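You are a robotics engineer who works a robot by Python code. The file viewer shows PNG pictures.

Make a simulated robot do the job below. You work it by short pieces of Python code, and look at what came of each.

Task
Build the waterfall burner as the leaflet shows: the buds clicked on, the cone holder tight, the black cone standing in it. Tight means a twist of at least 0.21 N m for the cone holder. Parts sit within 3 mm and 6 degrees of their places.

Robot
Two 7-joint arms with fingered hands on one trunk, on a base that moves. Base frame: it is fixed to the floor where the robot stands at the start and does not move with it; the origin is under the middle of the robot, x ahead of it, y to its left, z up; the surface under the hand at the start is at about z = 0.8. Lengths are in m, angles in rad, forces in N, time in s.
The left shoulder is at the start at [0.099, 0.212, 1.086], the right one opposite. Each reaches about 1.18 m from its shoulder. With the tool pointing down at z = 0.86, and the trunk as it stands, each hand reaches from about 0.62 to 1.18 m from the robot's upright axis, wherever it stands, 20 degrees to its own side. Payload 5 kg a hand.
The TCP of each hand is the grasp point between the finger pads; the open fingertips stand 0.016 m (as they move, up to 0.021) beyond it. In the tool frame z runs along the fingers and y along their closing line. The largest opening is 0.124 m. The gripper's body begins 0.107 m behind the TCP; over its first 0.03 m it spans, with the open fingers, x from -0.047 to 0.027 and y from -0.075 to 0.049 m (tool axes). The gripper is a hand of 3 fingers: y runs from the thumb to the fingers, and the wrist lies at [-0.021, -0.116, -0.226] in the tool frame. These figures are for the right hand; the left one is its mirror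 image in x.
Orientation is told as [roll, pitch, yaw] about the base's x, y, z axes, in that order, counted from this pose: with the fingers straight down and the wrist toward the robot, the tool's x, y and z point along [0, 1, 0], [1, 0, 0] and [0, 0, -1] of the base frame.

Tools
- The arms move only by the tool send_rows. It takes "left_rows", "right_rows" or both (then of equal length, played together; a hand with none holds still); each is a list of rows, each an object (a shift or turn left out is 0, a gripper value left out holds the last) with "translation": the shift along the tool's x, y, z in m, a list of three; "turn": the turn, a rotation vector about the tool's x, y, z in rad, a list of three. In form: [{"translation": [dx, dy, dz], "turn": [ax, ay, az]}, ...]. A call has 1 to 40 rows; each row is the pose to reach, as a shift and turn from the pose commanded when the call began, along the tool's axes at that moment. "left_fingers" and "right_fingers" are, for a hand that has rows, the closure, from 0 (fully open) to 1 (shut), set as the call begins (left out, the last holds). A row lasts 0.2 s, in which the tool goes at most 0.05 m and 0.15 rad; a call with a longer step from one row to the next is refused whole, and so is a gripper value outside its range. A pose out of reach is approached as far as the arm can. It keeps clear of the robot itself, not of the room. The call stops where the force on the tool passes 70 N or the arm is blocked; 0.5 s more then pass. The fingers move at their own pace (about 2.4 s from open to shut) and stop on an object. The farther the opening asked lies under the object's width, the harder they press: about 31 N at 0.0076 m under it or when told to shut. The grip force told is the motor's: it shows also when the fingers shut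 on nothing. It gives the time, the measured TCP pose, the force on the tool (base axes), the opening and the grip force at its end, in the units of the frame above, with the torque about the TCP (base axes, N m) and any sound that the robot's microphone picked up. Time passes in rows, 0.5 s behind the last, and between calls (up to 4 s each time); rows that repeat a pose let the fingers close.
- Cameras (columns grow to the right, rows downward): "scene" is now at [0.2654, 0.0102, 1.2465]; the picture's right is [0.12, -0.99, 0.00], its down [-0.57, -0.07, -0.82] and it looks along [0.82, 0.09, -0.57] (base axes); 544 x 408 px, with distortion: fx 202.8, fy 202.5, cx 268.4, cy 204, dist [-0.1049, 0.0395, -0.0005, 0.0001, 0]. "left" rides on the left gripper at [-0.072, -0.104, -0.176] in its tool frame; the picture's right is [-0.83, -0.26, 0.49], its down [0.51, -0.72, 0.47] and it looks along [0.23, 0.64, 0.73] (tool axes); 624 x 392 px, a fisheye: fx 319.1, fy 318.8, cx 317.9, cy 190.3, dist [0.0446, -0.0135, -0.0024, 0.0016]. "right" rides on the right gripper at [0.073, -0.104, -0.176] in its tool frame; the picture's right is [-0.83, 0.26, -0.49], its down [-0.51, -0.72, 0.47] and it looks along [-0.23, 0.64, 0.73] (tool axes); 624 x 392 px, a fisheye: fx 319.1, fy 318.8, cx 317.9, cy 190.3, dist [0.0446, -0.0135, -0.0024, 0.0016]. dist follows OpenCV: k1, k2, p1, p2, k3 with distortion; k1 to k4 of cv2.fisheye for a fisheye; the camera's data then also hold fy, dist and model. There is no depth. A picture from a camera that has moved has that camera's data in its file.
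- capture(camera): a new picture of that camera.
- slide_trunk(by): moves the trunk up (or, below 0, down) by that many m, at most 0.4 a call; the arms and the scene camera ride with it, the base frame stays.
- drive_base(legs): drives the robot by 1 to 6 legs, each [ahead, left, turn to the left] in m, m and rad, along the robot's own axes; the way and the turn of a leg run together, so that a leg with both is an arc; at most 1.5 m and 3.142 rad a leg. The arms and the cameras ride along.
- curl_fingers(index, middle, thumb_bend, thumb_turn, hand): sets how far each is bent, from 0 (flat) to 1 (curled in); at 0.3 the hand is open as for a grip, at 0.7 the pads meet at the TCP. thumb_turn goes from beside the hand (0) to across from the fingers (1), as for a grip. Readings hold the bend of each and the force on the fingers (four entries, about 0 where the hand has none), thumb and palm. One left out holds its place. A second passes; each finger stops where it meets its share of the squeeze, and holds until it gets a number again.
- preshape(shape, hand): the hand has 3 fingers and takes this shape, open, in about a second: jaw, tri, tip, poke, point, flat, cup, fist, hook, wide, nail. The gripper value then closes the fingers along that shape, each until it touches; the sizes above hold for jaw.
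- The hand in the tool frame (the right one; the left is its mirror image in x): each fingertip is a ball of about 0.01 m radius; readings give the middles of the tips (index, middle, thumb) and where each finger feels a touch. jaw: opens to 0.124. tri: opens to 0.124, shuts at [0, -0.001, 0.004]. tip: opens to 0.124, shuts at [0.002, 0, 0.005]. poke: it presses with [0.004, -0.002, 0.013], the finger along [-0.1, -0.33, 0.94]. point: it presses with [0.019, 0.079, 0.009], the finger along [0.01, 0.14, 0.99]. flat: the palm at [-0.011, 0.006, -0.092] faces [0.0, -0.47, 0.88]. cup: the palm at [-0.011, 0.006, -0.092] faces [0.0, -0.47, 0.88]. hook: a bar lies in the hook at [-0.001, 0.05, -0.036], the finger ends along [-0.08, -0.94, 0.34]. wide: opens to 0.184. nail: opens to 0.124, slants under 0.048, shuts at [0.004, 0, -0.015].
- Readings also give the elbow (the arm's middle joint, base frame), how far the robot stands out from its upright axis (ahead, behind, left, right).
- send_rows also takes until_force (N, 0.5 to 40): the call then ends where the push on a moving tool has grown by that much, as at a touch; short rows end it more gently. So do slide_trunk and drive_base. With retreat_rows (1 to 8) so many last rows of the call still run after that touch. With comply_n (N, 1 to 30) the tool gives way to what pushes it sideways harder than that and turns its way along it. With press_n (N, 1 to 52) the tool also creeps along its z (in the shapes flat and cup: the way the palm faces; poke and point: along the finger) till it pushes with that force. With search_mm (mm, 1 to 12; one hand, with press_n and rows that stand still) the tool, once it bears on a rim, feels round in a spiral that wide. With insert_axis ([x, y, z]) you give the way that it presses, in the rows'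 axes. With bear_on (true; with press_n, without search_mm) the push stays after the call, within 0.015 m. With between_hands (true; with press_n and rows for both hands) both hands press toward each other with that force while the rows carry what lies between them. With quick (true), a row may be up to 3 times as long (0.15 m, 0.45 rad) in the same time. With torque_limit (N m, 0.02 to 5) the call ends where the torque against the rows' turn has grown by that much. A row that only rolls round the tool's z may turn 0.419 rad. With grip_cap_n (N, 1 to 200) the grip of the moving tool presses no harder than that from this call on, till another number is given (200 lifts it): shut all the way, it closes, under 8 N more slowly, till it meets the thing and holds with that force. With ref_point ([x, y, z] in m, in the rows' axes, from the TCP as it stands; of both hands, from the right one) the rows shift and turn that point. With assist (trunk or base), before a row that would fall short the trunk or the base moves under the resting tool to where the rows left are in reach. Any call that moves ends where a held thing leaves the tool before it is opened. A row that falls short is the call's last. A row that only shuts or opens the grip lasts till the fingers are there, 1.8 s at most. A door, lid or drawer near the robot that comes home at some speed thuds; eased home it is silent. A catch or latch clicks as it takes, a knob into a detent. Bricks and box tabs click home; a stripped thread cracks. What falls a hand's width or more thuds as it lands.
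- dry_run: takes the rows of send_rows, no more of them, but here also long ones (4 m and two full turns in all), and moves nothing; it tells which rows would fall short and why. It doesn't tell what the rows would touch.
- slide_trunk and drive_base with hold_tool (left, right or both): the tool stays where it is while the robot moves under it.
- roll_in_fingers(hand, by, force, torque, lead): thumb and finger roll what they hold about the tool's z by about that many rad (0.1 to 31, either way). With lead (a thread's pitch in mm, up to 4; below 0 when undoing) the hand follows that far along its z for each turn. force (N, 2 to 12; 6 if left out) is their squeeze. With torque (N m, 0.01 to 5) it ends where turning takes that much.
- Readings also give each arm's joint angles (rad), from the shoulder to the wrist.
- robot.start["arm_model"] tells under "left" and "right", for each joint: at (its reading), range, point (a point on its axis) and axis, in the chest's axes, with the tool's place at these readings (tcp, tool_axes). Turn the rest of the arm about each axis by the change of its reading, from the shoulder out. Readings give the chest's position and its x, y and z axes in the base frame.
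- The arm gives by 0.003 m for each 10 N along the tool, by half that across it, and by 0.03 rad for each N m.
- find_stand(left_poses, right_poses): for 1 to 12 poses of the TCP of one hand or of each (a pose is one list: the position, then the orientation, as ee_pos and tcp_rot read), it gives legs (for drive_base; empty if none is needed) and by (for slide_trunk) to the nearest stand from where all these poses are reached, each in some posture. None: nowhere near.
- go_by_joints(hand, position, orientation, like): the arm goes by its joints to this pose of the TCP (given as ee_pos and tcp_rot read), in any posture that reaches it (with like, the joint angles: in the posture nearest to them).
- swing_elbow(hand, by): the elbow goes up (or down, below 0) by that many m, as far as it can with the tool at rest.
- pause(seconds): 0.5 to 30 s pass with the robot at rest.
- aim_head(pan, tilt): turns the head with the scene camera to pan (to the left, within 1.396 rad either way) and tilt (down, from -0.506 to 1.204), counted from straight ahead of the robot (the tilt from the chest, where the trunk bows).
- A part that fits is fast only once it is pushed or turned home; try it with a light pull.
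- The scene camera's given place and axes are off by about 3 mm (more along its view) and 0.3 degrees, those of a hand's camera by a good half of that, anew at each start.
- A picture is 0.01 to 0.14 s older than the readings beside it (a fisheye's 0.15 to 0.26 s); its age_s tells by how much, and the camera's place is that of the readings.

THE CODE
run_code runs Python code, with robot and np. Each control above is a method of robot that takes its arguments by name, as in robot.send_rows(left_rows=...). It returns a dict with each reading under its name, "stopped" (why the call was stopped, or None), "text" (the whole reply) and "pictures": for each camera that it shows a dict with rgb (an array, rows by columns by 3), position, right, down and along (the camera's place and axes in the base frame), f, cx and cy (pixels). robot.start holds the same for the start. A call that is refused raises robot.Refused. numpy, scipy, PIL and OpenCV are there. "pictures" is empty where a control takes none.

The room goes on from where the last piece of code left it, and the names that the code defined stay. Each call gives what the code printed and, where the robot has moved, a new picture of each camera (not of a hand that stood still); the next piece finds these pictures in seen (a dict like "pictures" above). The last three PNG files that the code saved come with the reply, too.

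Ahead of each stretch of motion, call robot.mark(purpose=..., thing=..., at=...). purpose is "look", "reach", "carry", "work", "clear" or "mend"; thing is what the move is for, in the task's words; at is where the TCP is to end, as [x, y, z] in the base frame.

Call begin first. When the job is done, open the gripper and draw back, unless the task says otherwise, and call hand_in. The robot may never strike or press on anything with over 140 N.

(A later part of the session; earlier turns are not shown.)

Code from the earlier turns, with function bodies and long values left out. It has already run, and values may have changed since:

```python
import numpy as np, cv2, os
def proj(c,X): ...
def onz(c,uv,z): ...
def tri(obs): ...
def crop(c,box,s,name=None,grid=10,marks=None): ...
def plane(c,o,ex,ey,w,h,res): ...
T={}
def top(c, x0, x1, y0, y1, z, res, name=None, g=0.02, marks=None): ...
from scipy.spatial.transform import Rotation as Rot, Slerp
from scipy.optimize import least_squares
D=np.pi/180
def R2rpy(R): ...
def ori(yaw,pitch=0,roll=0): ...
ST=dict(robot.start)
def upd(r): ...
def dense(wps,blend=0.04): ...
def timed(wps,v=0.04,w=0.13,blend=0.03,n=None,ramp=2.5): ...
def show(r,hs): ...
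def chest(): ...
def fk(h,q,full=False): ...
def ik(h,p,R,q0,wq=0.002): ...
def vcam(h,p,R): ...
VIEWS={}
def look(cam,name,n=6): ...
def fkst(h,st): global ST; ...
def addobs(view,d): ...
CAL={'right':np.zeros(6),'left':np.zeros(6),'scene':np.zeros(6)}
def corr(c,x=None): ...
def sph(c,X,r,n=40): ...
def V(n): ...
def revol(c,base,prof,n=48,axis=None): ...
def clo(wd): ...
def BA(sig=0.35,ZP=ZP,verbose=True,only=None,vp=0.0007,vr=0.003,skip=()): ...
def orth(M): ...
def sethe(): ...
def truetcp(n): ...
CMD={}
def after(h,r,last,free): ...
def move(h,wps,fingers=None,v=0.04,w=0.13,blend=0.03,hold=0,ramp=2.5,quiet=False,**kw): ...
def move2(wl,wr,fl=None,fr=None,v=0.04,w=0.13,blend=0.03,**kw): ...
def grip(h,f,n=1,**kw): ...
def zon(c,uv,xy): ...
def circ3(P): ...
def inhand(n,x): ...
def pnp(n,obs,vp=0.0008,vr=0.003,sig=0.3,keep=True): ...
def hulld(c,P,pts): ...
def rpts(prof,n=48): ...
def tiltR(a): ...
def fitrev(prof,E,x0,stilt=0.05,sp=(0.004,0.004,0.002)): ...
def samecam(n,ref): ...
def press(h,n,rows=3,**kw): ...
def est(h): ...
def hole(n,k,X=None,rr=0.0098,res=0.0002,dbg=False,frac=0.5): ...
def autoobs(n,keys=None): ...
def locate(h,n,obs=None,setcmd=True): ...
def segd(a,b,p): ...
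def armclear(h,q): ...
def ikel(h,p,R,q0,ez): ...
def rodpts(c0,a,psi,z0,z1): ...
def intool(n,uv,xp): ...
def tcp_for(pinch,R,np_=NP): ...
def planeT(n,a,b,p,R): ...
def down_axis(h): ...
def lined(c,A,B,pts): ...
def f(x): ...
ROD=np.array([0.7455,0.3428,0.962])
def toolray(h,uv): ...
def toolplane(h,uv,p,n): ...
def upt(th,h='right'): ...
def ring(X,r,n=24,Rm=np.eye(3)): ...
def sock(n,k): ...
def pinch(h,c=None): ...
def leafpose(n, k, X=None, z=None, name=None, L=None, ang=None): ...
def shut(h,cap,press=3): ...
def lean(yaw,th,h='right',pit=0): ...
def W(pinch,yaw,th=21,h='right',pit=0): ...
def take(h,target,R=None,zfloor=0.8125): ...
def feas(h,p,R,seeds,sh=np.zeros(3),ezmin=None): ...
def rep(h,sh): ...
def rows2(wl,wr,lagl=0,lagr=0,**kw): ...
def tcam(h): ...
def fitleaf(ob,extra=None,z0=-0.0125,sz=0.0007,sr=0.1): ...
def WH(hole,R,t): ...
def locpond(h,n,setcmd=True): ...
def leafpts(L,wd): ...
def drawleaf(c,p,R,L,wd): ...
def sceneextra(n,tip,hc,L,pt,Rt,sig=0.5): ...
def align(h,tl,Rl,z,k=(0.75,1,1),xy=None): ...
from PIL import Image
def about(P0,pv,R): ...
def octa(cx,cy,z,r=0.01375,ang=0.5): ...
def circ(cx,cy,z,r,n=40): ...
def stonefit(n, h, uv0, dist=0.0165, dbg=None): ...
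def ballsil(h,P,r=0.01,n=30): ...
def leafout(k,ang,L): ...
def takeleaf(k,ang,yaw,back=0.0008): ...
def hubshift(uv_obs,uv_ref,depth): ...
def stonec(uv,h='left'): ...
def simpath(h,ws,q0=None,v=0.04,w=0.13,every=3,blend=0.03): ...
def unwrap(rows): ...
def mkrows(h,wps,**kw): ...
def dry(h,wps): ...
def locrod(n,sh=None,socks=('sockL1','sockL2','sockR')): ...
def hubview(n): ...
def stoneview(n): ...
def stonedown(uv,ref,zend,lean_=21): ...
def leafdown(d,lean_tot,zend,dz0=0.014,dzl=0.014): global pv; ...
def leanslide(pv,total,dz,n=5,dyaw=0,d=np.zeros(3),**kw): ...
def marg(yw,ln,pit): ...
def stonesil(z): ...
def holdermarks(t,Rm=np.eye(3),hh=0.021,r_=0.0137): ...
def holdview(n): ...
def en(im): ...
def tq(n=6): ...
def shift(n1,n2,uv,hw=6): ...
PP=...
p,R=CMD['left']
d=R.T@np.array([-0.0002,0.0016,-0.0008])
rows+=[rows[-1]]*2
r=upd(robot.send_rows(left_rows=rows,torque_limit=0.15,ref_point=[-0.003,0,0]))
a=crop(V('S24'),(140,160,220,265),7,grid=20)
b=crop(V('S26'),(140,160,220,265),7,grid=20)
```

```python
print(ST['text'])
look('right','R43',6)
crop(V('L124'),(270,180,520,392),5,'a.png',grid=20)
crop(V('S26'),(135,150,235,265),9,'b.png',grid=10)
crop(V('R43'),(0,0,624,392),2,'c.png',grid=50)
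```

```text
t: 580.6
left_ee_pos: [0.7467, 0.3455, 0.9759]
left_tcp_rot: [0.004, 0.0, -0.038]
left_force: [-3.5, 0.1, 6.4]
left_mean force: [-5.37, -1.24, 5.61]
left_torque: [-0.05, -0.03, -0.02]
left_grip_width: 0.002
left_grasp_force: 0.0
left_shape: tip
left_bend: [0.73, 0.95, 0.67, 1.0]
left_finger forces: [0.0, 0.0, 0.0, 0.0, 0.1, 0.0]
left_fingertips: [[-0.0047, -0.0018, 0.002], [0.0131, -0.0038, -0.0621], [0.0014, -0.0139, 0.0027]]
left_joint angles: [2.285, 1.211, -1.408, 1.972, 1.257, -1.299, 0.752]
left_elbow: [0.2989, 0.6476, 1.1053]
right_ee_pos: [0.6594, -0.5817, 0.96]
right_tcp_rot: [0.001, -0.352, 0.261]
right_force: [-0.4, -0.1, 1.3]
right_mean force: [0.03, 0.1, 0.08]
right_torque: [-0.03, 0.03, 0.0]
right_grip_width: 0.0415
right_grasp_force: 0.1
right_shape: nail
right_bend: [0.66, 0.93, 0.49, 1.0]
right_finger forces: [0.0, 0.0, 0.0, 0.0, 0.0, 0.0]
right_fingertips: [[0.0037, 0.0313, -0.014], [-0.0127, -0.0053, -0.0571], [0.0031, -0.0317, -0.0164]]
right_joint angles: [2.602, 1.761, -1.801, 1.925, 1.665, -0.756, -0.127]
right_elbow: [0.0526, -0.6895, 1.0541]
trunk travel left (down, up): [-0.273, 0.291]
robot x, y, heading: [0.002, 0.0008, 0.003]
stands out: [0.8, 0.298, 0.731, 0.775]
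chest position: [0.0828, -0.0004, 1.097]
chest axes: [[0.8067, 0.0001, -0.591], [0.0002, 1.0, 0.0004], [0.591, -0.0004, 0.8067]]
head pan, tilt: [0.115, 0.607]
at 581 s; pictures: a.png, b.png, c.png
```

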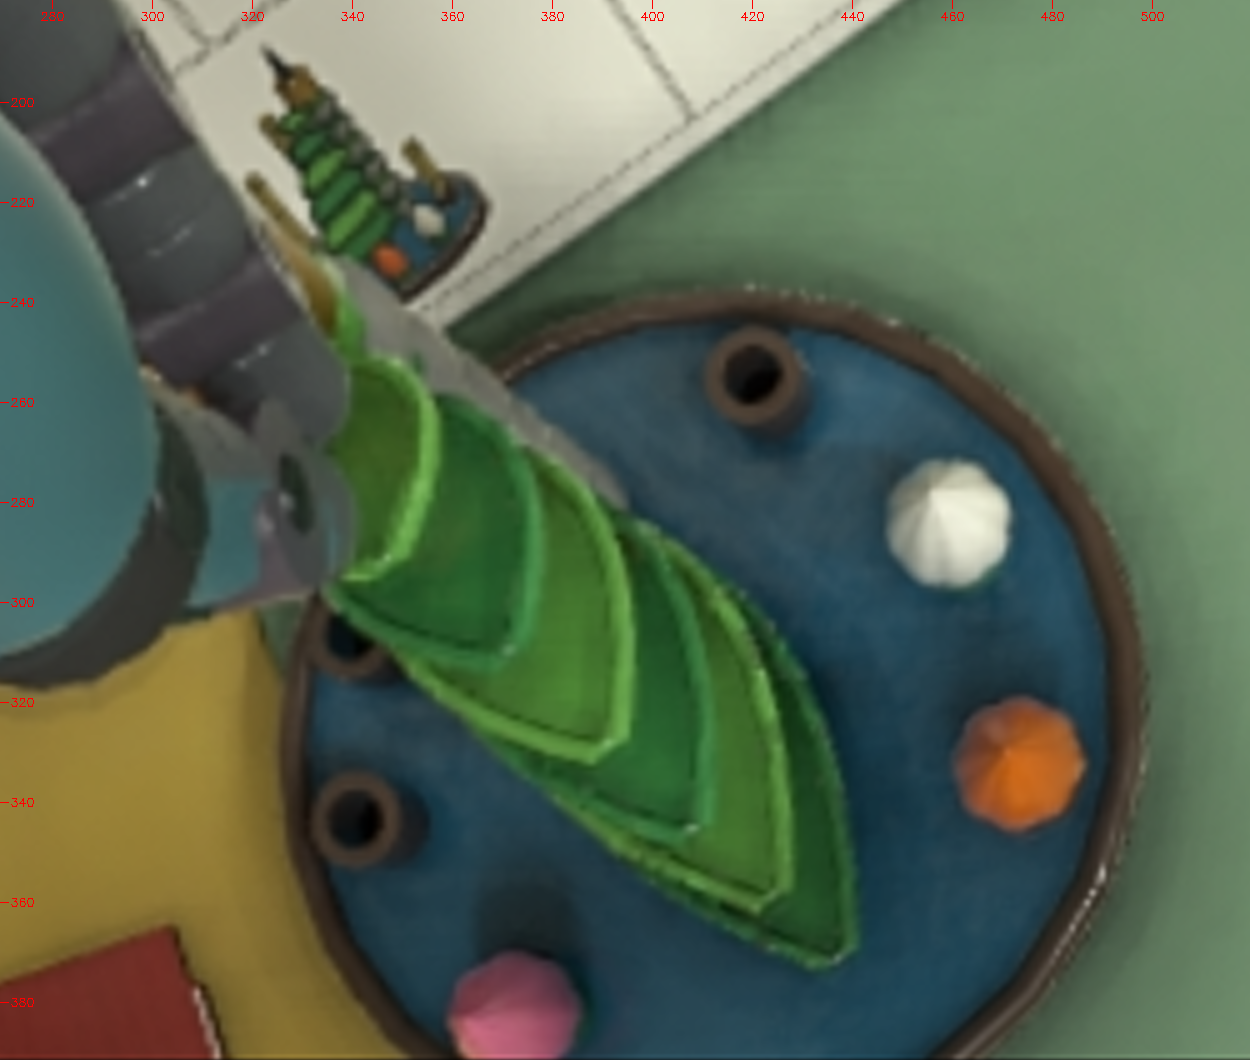

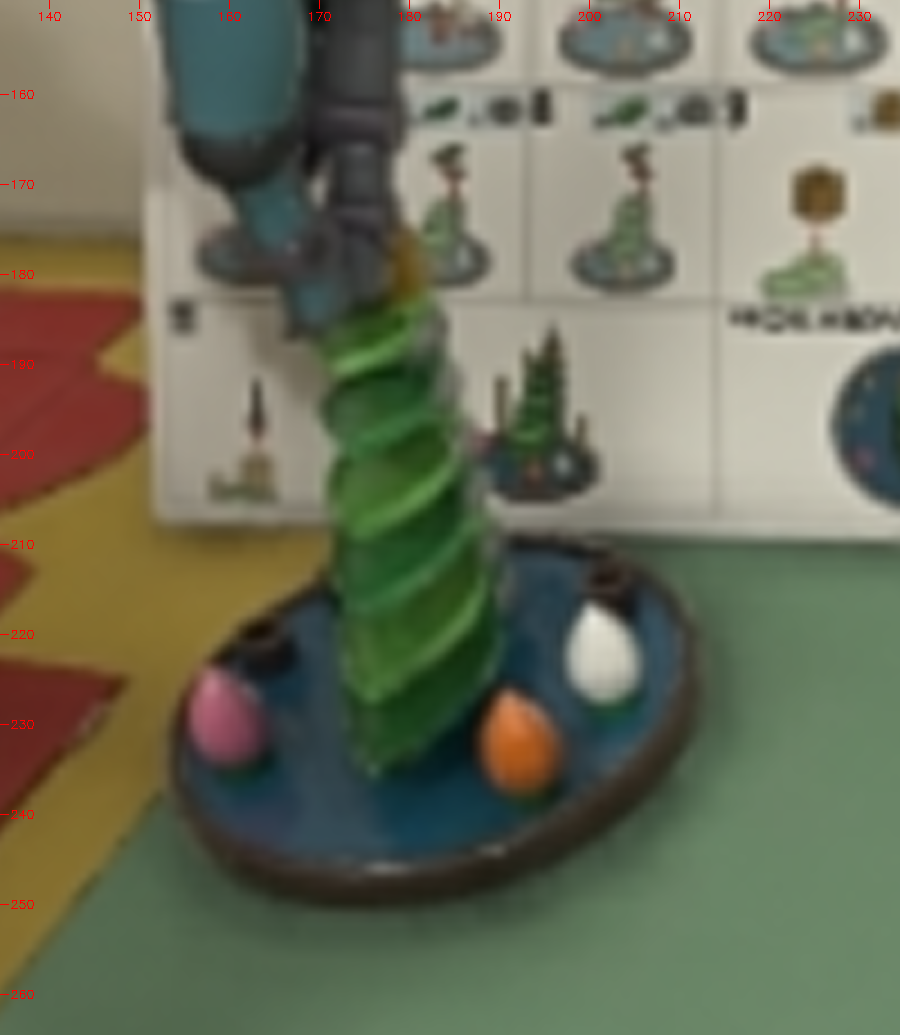

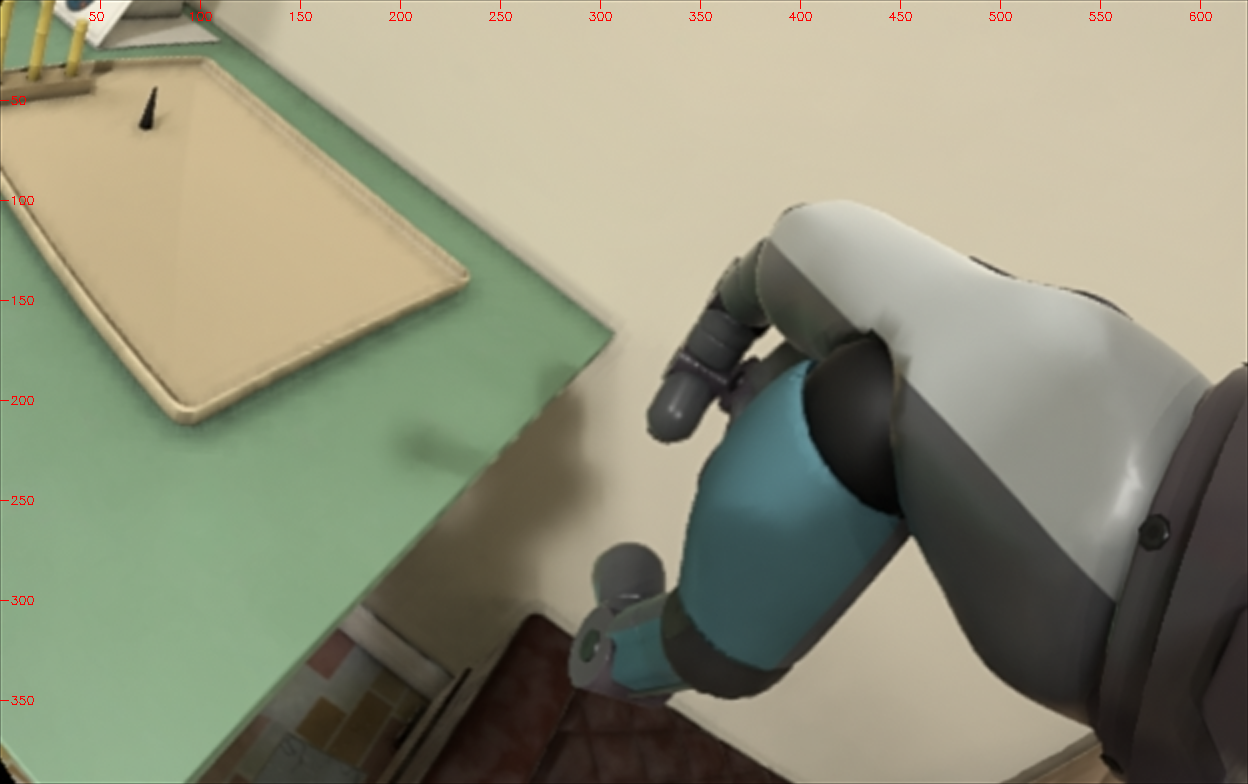

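```python
look('left','L125',8); look('scene','S27',8); VIEWS['S27']['dx']=np.zeros(6)
print(np.abs(VIEWS['L125']['rgb'].astype(float)-VIEWS['L124']['rgb']).mean())
PM={'sR':T['sockR'],'sL1':T['sockL1'],'sL2':T['sockL2'],'W':np.r_[T['pinW'][:2],0.858],'O':np.r_[T['pinO'][:2],0.858],'P':np.r_[T['pinP'][:2],0.858]}
for n in('L123','L122','S24'):
    print(n,{k:proj(V(n),X).round(1).tolist() for k,X in PM.items()})
crop(V('L125'),(320,235,500,392),7,'a.png',grid=10)
crop(V('L123'),(320,235,500,392),7,'b.png',grid=10,marks=[proj(V('L123'),X) for X in PM.values()])
crop(V('S27'),(145,195,220,260),14,'c.png',grid=5)
```

```text
0.9597628314146172
L123 {'sR': [440.1, 282.9], 'sL1': [346.8, 310.7], 'sL2': [338.4, 348.2], 'W': [468.1, 323.2], 'O': [466.1, 380.4], 'P': [347.9, 397.1]}
L122 {'sR': [441.9, 298.0], 'sL1': [346.4, 298.0], 'sL2': [329.0, 331.5], 'W': [453.6, 349.4], 'O': [433.5, 403.1], 'P': [322.6, 382.1]}
S24 {'sR': [199.7, 220.1], 'sL1': [172.5, 215.3], 'sL2': [161.4, 221.7], 'W': [194.4, 224.1], 'O': [181.7, 234.0], 'P': [151.8, 226.2]}
at 581 s; pictures: a.png, b.png, c.png
```

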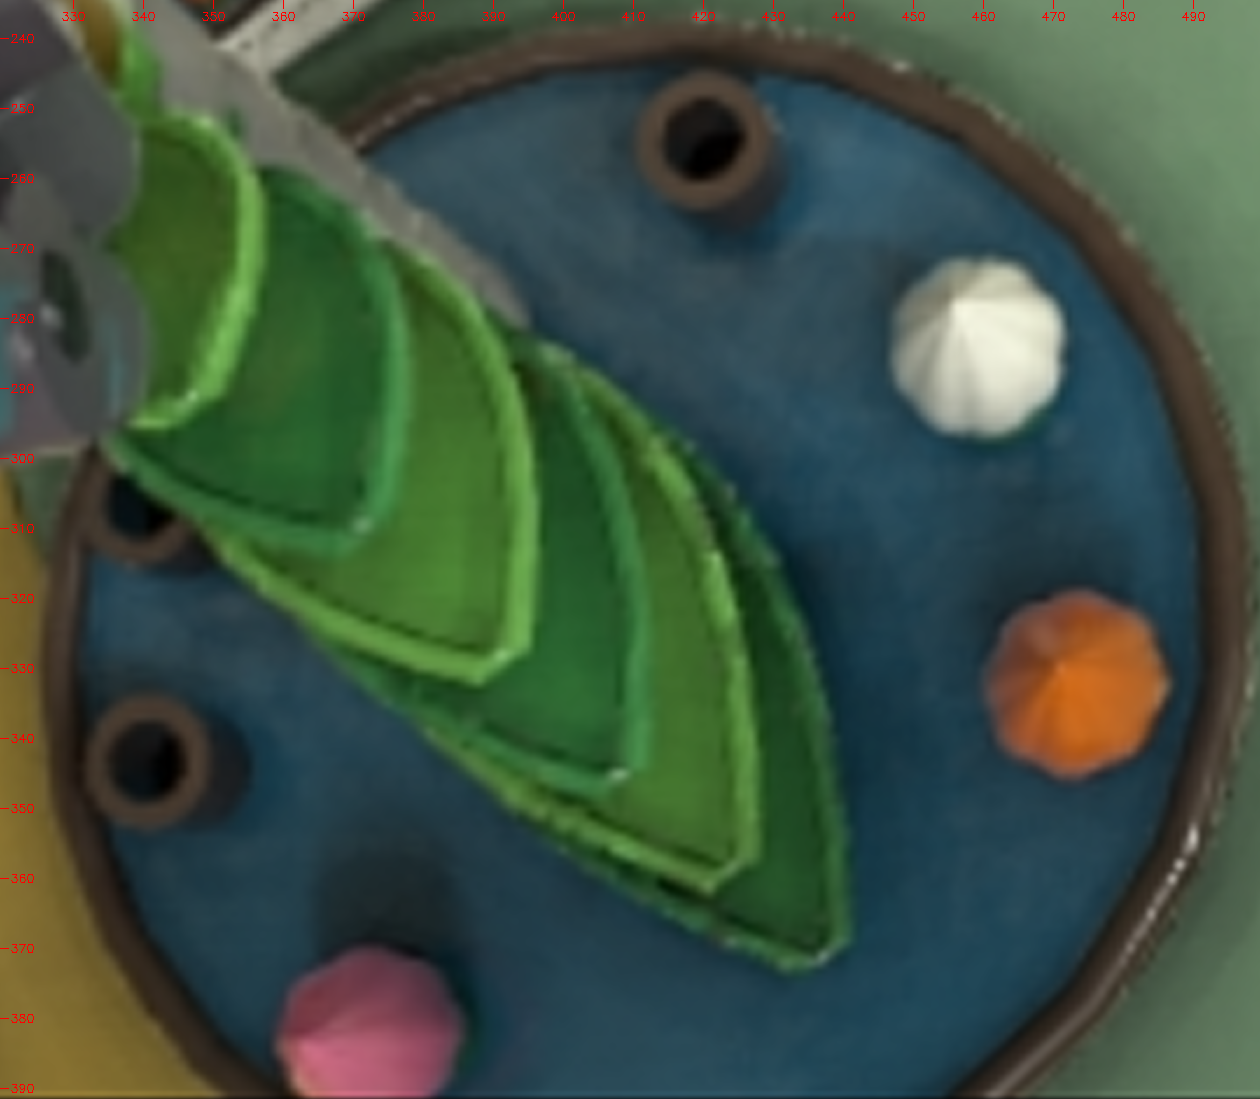

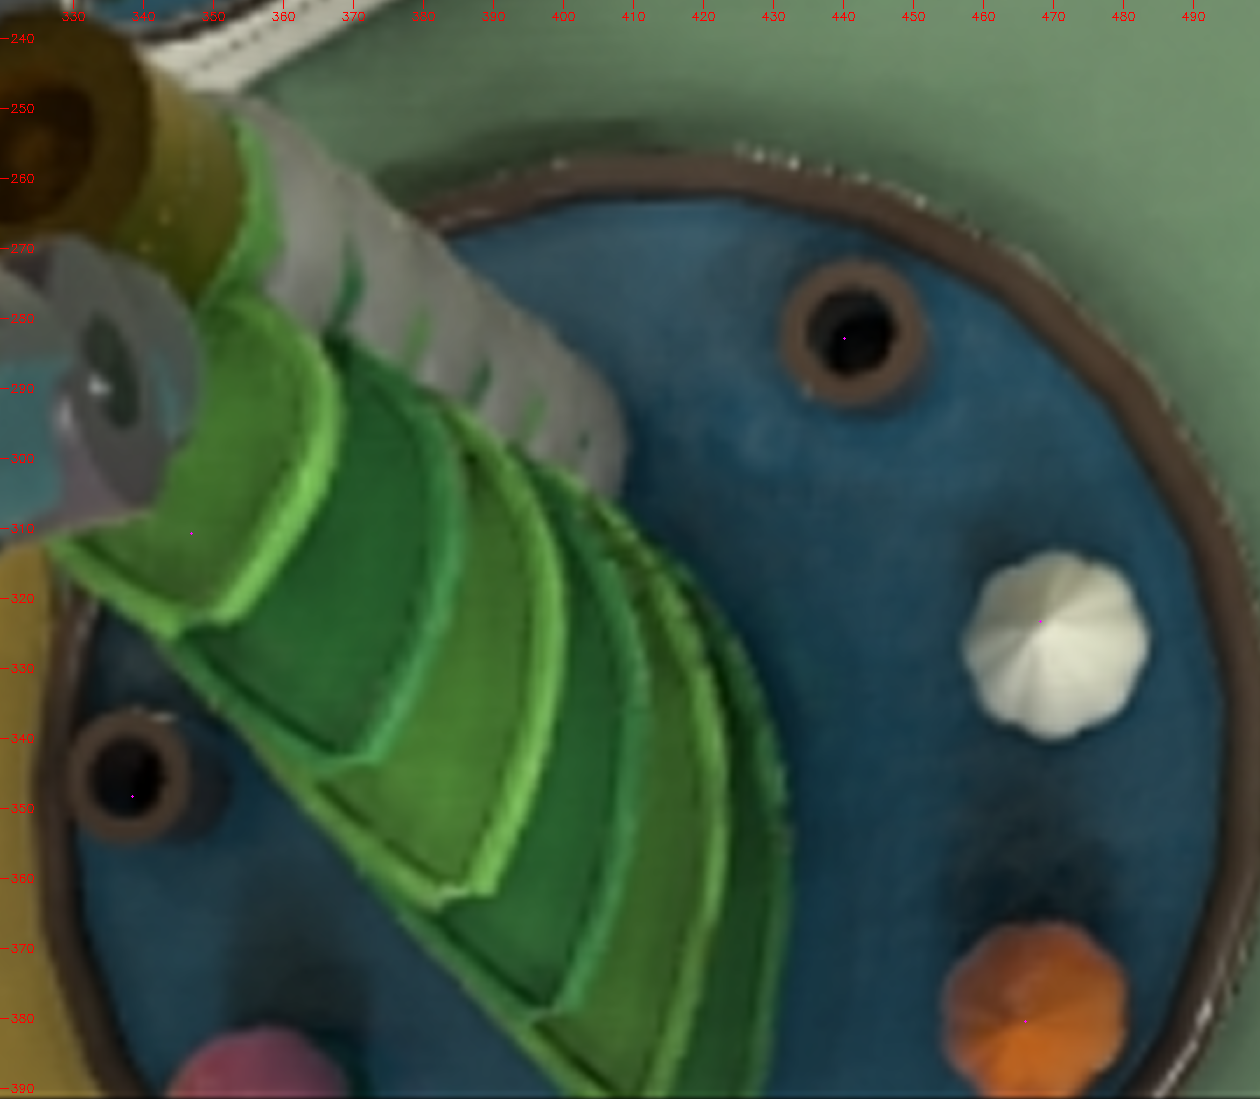

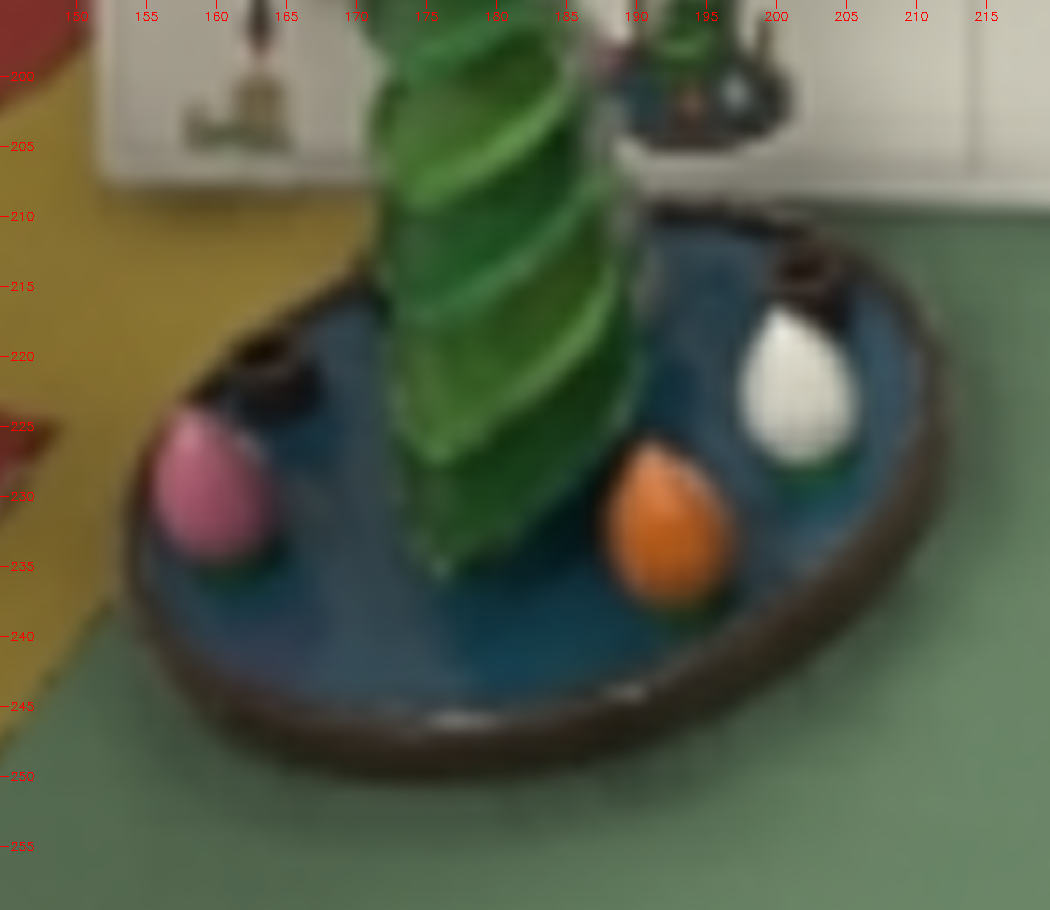

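```python
PC=np.array([0.696,0.342,0.8])
def pondX(x,X): return (np.asarray(X)-PC)@Rot.from_rotvec(x[3:6]).as_matrix().T+PC+x[:3]
obsL={'sR':(420.3,254.5),'sL1':(339.5,306.3),'sL2':(340.6,343.3),'W':(456.5,280.3),'O':(470.6,331.0),'P':(363.5,383.5)}
obsS={'sR':(202.3,213.8),'sL2':(163.3,220.3),'W':(200.2,216.3),'O':(191,226.0),'P':(157.5,223.5)}
# correct the model's bud tips with the earlier flat view
for k,uv in {'W':(468.5,326),'O':(466.3,380.8)}.items(): print(k,onz(V('L123'),np.array(uv),0.858).round(4),PM[k].round(4))
def f(x):
    return np.r_[np.ravel([proj(V('L125'),pondX(x,PM[k]))-u for k,u in obsL.items()]),1.5*np.ravel([proj(V('S27'),pondX(x,PM[k]))-u for k,u in obsS.items()])]
s=least_squares(f,np.zeros(6),x_scale=0.01);print(s.x[:3].round(4),(s.x[3:]/D).round(1),s.fun.round(1))
xp=s.x
print('holder top',pondX(xp,[0.7455,0.3428,0.975]).round(4),'leaf top',pondX(xp,[0.7455,0.3428,0.954]).round(4))
rim=pondX(xp,circ(0.696,0.342,0.801,0.09,24));j=rim[:,2].argmin();print('lowest',rim[j].round(4),'highest',rim[rim[:,2].argmax()].round(4), 'max x',rim[rim[:,0].argmax()].round(4))
pe,Re=est('left');print(pe,[ (pe+Re@np.array(t)).round(4) for t in ST['left_fingertips']])
```

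```text
W [0.6846 0.2776 0.858 ] [0.6869 0.277  0.858 ]
O [0.6413 0.2959 0.858 ] [0.6417 0.296  0.858 ]
[ 0.0235 -0.0041  0.001 ] [-0.7 -0.6 10.1] [-0.1  0.5  0.4 -0.2  0.4  0.3 -0.4 -1.4  0.4  0.2 -0.4  0.1 -0.5 -0.3
  0.3 -1.  -0.2  0.5 -0.9  0.9 -0.1  0.4]
holder top [0.7662 0.3495 0.9764] leaf top [0.7665 0.3492 0.9554]
lowest [0.6615 0.4067 0.8006] highest [0.7775 0.2691 0.8034] max x [0.8092 0.3303 0.803 ]
[0.74678587 0.34522673 0.97679061] [array([0.7448, 0.3406, 0.9748]), array([0.7435, 0.3582, 1.0389]), array([0.7329, 0.3472, 0.9741])]
at 581 s; pictures: none, as the robot has not moved
```

```python
p,R=CMD['left'];print(p)
robot.mark(purpose='mend',thing='cone holder',at=[0.745,0.345,1.015])
r=move('left',[(p+np.array([-0.013,-0.003,0.014]),R),(np.array([0.738,0.344,1.003]),ori(2)),(np.array([0.745,0.345,1.015]),ori(6))],v=0.008,w=0.05,blend=0.006,ramp=1.5)
look('left','L126',8); look('scene','S28',8); VIEWS['S28']['dx']=np.zeros(6)
crop(V('L126'),(280,200,520,392),5,'a.png',grid=20)
crop(V('S28'),(135,150,235,265),9,'b.png',grid=10)
```

```text
[0.74724462 0.34597915 0.97372544]
left pos [0.7459, 0.3446, 1.0166] rpy [-0.2  0.   5.4] F [-0.1, -0.5, -0.7] T [-0.01, 0.0, 0.01] w 0.0 gf 25.8
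  tips [[-0.0043, 0.0051, 0.0052], [0.012, -0.0044, -0.0614], [0.0036, -0.0066, 0.0029]] ff [0.0, 0.1, 0.1, 0.0, 0.1, 0.1] q [2.328, 1.18, -1.372, 1.969, 1.243, -1.426, 0.88] el [0.3091, 0.6401, 1.1183]
   t: 583.3 | left joints allow a turn about the tool's z of: [3.491, -2.443] | stopped: None
   cmd [0.745 0.345 1.015]
at 589 s; pictures: scene, left, a.png, b.png
```

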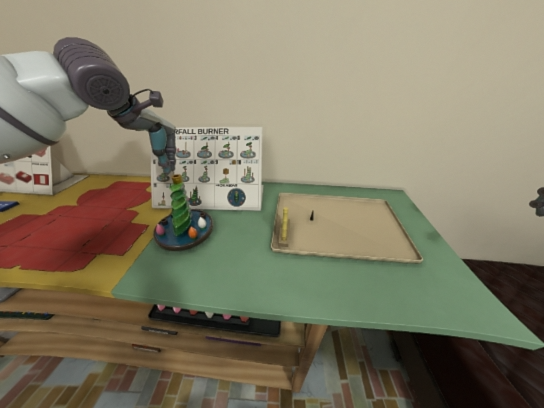

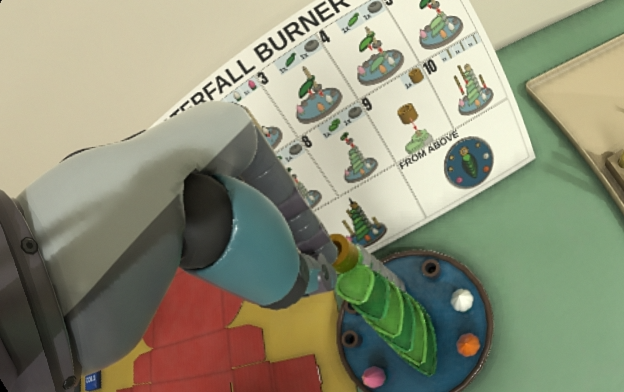

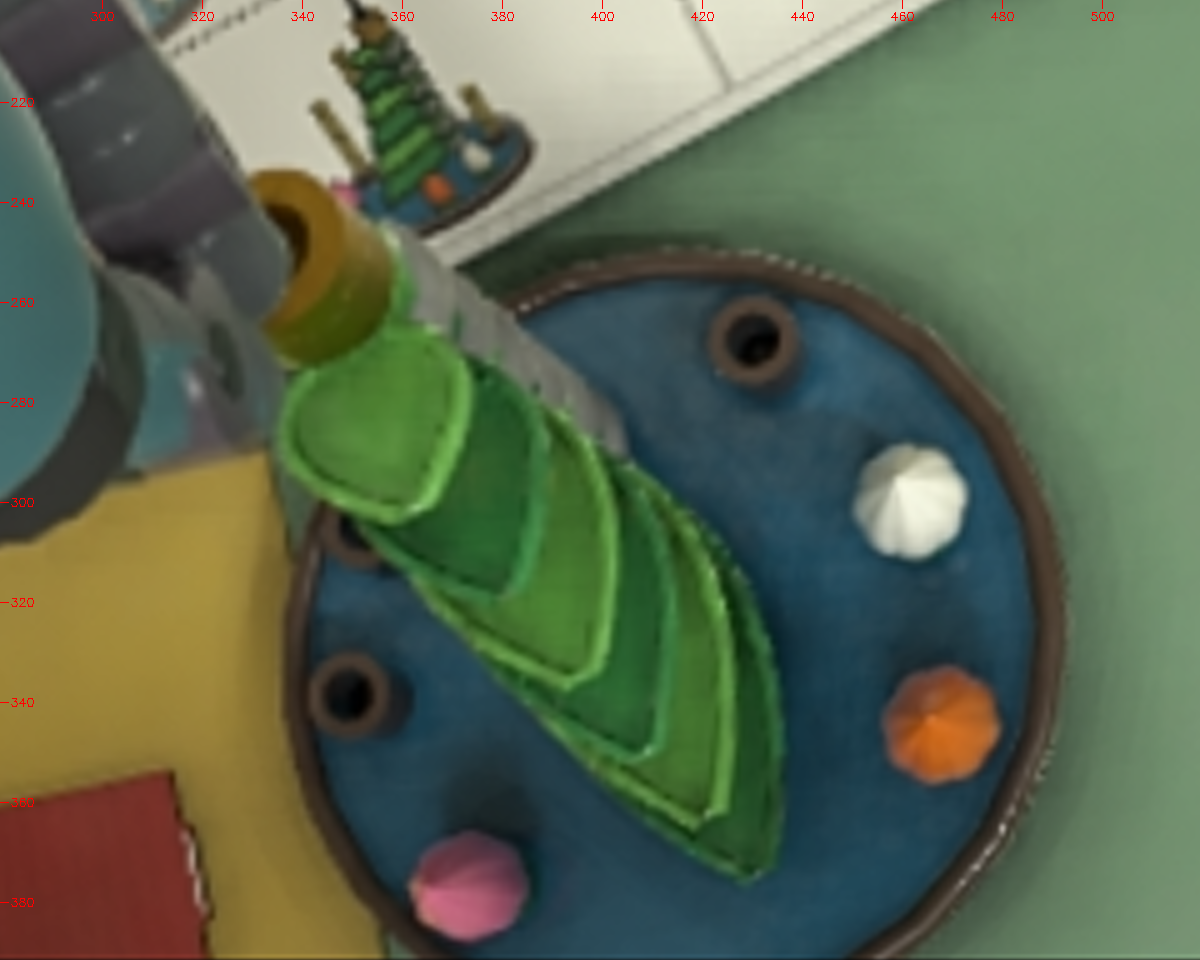

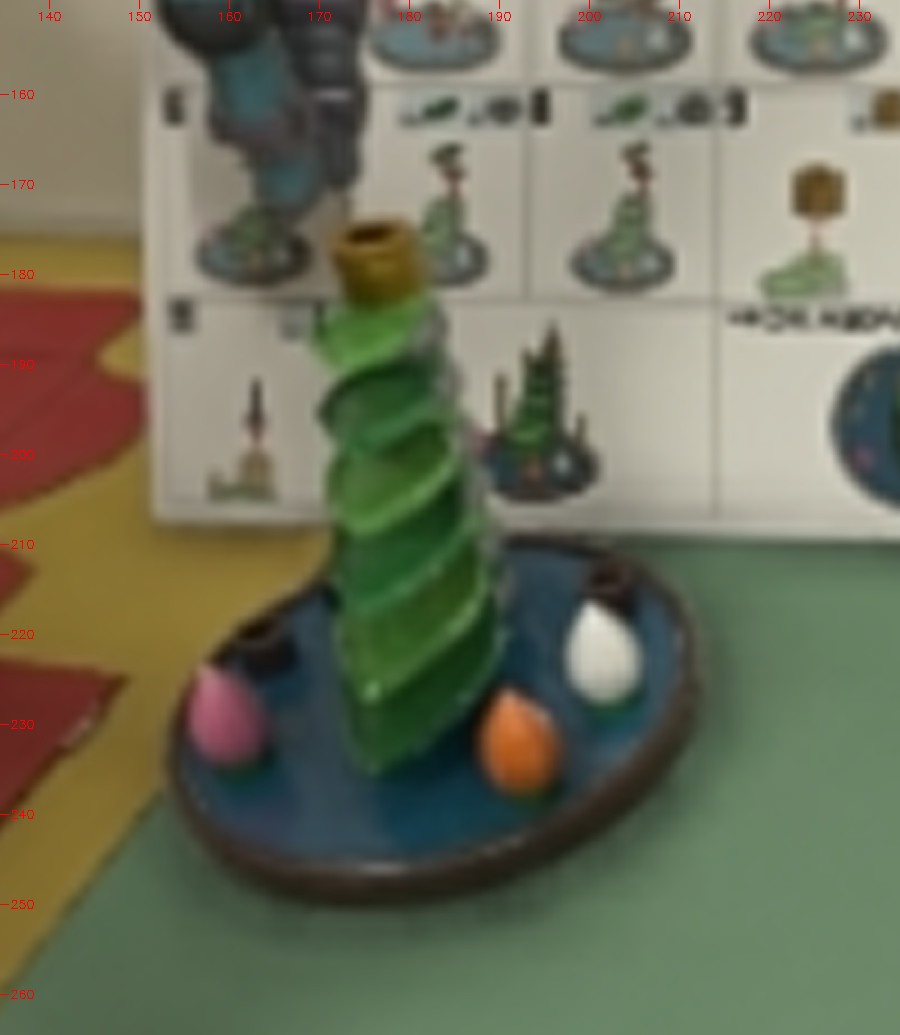

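```python
crop(V('L126'),(325,225,495,392),7,'a.png',grid=10)
crop(V('L122'),(300,225,470,392),7,'b.png',grid=10)
print({k:(v.get('dx')) for k,v in VIEWS.items() if k in('L120','L122','L123','L125','L126')})
print([k for k in VIEWS][-40:])
```

```text
{'L120': None, 'L122': None, 'L123': None, 'L125': None, 'L126': None}
['L101', 'L102', 'L103', 'L104', 'L105', 'L106', 'S20', 'L107', 'L108', 'L109', 'S21', 'L110', 'L111', 'L112', 'L113', 'L114', 'L115', 'L116', 'S22', 'L117', 'L117s', 'L118', 'L118s', 'L119', 'L119s', 'L120', 'L120s', 'L121', 'S23', 'L122', 'S24', 'L123', 'S25', 'L124', 'S26', 'R43', 'L125', 'S27', 'L126', 'S28']
at 589 s; pictures: a.png, b.png
```

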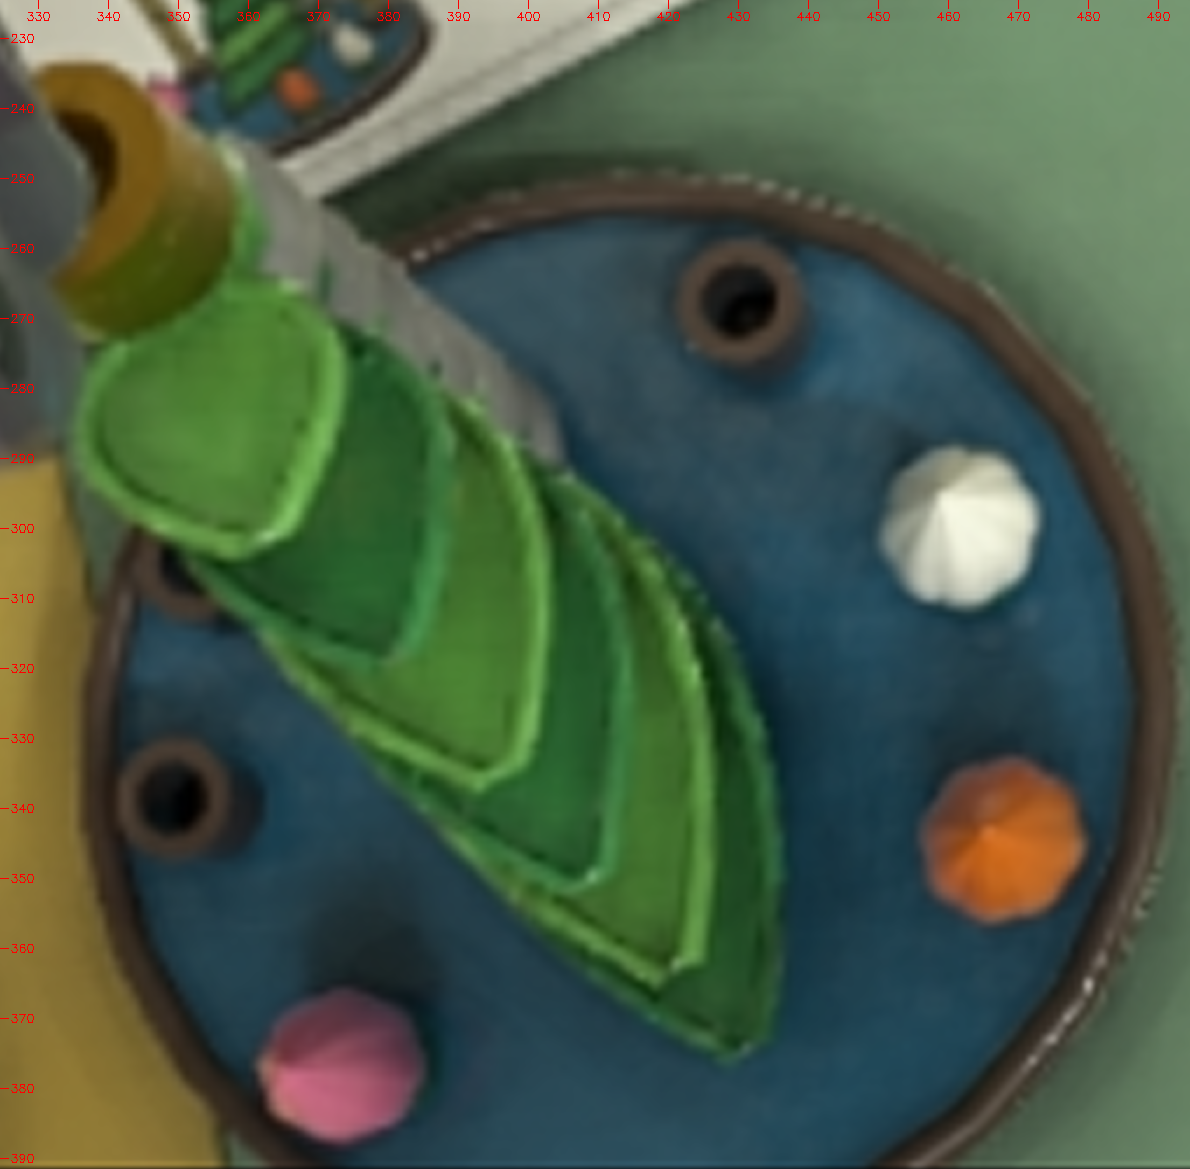

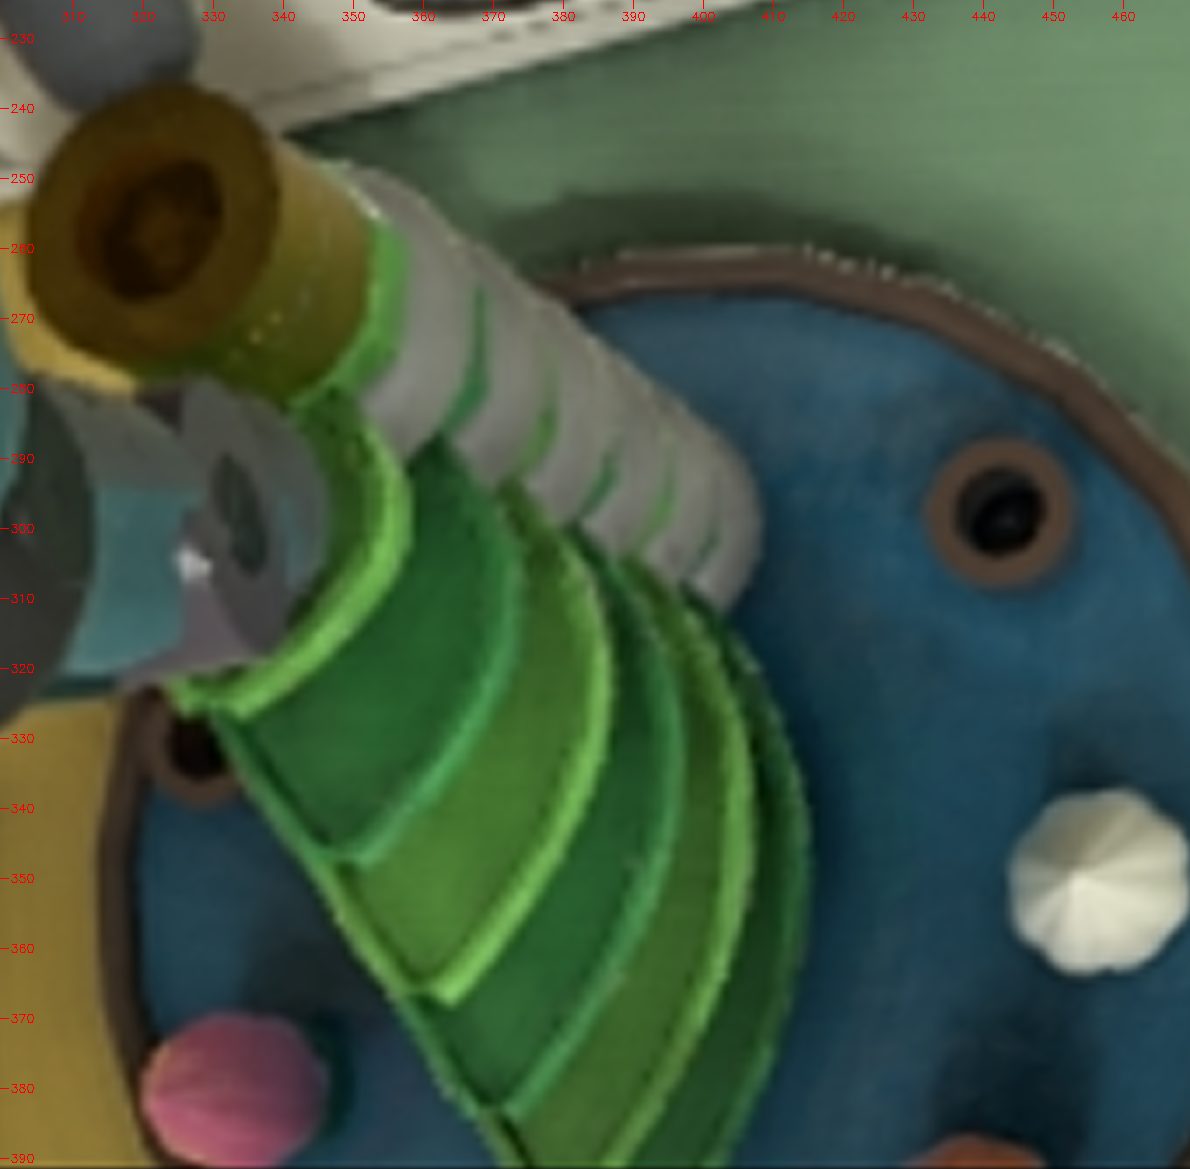

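```python
PM={'sR':T['sockR'].copy(),'sL1':T['sockL1'].copy(),'sL2':T['sockL2'].copy(),'W':np.array([0.6858,0.2775,0.858]),'O':np.array([0.6415,0.296,0.858]),'P':np.r_[T['pinP'][:2],0.858],'H':np.array([0.7455,0.3428,0.9755])}
OB={'L125':dict(obsL),'L126':{'sR':(430.2,267.6),'sL2':(349.6,338.6),'W':(459.5,296.8),'O':(466,343.6),'P':(364.5,377.3)},'S28':dict(obsS,H=(175.7,175.6))}
TIP={'L126':[(430.5,375),(421.5,363.5),(409,351),(396,336),(381,319.5),(360,303)],'L125':[(436.5,371.5),(423.5,359.5),(408.5,346.5),(391,330),(370,312),(344,294)],'S28':[(176.3,235),(176,226.5),(174.5,217.5),(174,208.5),(173,199.5),(172.5,190)]}
def p2(x,X): return pondX(np.r_[x[0],x[1],0,0,0,x[2]],X)
def f(x):
    o=[]
    for i,n in enumerate(OB):
        dx=x[3+6*i:9+6*i];c=corr(VIEWS[n],CAL[VIEWS[n]['cam']]+dx)
        o+=[(proj(c,p2(x,PM[k]))-u)/0.4 for k,u in OB[n].items()]+[dx[:3]/0.0008,dx[3:]/0.003]
    return np.concatenate(o)
s=least_squares(f,np.zeros(21),x_scale=0.002);xq=s.x[:3].copy();print(xq[:2].round(4),xq[2]/D,s.fun.round(1))
for i,n in enumerate(OB): VIEWS[n]['dx']=s.x[3+6*i:9+6*i]
Rq=Rot.from_rotvec([0,0,xq[2]]).as_matrix()
def toold(X): return (np.asarray(X)-PC-np.r_[xq[:2],0])@Rq+PC
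for i in range(6):
    X,res=tri([(V(n),np.array(TIP[n][i])) for n in TIP]);o=toold(X);d=o[:2]-ROD[:2]
    print(i+1,o.round(4),'len',round(np.hypot(*d),4),'ang',round(np.degrees(np.arctan2(-d[1],-d[0])),1),res)
for k in PM: print(k,p2(xq,PM[k]).round(4))
```

```text
[ 0.0235 -0.0032] 10.36152525607006 [-0.5  2.2  0.6 -0.3  0.4  0.9 -0.4 -1.1  1.1 -0.6 -1.4 -0.9 -0.1 -0.3
  0.6  0.6  0.1  0.1  0.1  0.7 -1.2 -0.2 -0.2 -0.4 -0.5  0.7  1.9 -0.6
  0.4  0.4  0.3  0.3 -0.2  0.  -0.4  0.1  0.7 -1.8  0.   1.7 -0.5  1.6
  0.3  0.2 -0.2 -1.7 -0.1  0.2 -0.2  0.3  0.3 -0.5]
1 [0.6335 0.3439 0.8341] len 0.112 ang -0.6 [array([ 0.5, -0.5]), array([ 0. , -0.1]), array([-0.3,  0.1])]
2 [0.6474 0.3433 0.8553] len 0.0981 ang -0.3 [array([-0. , -0.5]), array([ 0.6, -0.3]), array([-0.3,  0.1])]
3 [0.6609 0.3443 0.879 ] len 0.0846 ang -1.0 [array([0. , 0.1]), array([-0.3,  0.2]), array([ 0.1, -0. ])]
4 [0.6756 0.3443 0.9011] len 0.0699 ang -1.2 [array([-0.1,  0.1]), array([-0.2,  0.5]), array([ 0.2, -0. ])]
5 [0.6902 0.3453 0.9235] len 0.0553 ang -2.6 [array([-0.9,  0.3]), array([0.1, 0.8]), array([ 0.4, -0.1])]
6 [0.705  0.3479 0.9468] len 0.0408 ang -7.2 [array([ 0.5, -0.9]), array([ 0.6, -0.3]), array([-0.4,  0.1])]
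sR [0.7719 0.2932 0.8296]
sL1 [0.7655 0.3973 0.8296]
sL2 [0.7259 0.4111 0.8295]
W [0.7211 0.2735 0.858 ]
O [0.6742 0.2838 0.858 ]
P [0.674  0.3917 0.858 ]
H [0.7681 0.3485 0.9755]
at 589 s; pictures: none, as the robot has not moved
```

```python
best=[]
for n,c in VIEWS.items():
    if c['cam']=='scene':continue
    try: cc=V(n)
    except Exception: continue
    d=np.linalg.norm(cc['position']-T['l6']);u=proj(cc,T['l6'])
    if d<0.3 and 20<u[0]<604 and 20<u[1]<372: best.append((n,round(d,3),u.round().tolist()))
print(best)
for n in ['L108','L109','L110','L111','L112','L113','L114','L115','L116','L117','L118','L119','L120']:
    print(n,VIEWS[n]['tcp'][0].round(3),(R2rpy(VIEWS[n]['tcp'][1])/D).round(0))
```

```text
[('L50', np.float64(0.284), [221.0, 216.0]), ('L51', np.float64(0.266), [212.0, 191.0]), ('L52', np.float64(0.285), [224.0, 211.0]), ('L56', np.float64(0.2), [480.0, 327.0]), ('L57', np.float64(0.172), [474.0, 321.0]), ('L58', np.float64(0.205), [476.0, 333.0]), ('L63', np.float64(0.285), [218.0, 265.0]), ('L64', np.float64(0.273), [207.0, 258.0]), ('L66', np.float64(0.269), [218.0, 229.0]), ('L67', np.float64(0.253), [207.0, 214.0]), ('L68', np.float64(0.272), [220.0, 232.0]), ('L106', np.float64(0.229), [330.0, 270.0]), ('L107', np.float64(0.206), [312.0, 251.0]), ('L108', np.float64(0.233), [329.0, 268.0])]
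L108 [0.852 0.003 0.83 ] [  -8.    1. -157.]
L109 [0.747 0.343 0.973] [-12.   3.  87.]
L110 [0.748 0.344 0.949] [-11.  -0.  86.]
L111 [0.748 0.344 0.942] [-11.  -0.  86.]
L112 [0.748 0.344 0.942] [-11.  -0.  86.]
L113 [ 0.848 -0.356  0.855] [0. 0. 0.]
L114 [ 0.847 -0.353  0.821] [0. 0. 0.]
L115 [ 0.849 -0.354  0.857] [0. 0. 0.]
L116 [0.75  0.345 1.   ] [ 0.  0. 20.]
L117 [0.75  0.345 0.982] [ 0.  0. 20.]
L118 [0.746 0.346 0.976] [ 0.  0. 20.]
L119 [0.745 0.346 0.974] [ 0.  0. 20.]
L120 [0.747 0.345 0.972] [ 0.  0. 20.]
at 589 s; pictures: none, as the robot has not moved
```

```python
ims=[]
for n in('L57','L56','L106'):
    ims.append(top(V(n),0.8524-0.035,0.8524+0.05,0.0038-0.045,0.0038+0.025,0.81,0.00015,g=0.01))
Image.fromarray(np.hstack(ims)).save('a.png')
ims=[]
for n in('L116','L119','L122'):
    ims.append(top(V(n),0.69,0.775,0.3428-0.035,0.3428+0.035,0.948,0.00015,g=0.01,marks=[(x,0.3428) for x in np.arange(0.69,0.77,0.005)]))
Image.fromarray(np.hstack(ims)).save('b.png')
def pondtop(n,z,x0=0.69,x1=0.775,hw=0.035,res=0.00015):
    o=p2(xq,[x1,0.3428+hw,z]);im=np.ascontiguousarray(plane(V(n),o,Rq@[0,-1,0],Rq@[-1,0,0],2*hw,x1-x0,res))
    for x in np.arange(x0,x1,0.005): cv2.drawMarker(im,(int(round(hw/res)),int(round((x1-x)/res))),(255,0,255),0,7,1)
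    return im
Image.fromarray(np.hstack([pondtop('L126',0.948),pondtop('L126',0.952),pondtop('L125',0.948)])).save('c.png')
```

```text
at 589 s; pictures: a.png, b.png, c.png
```

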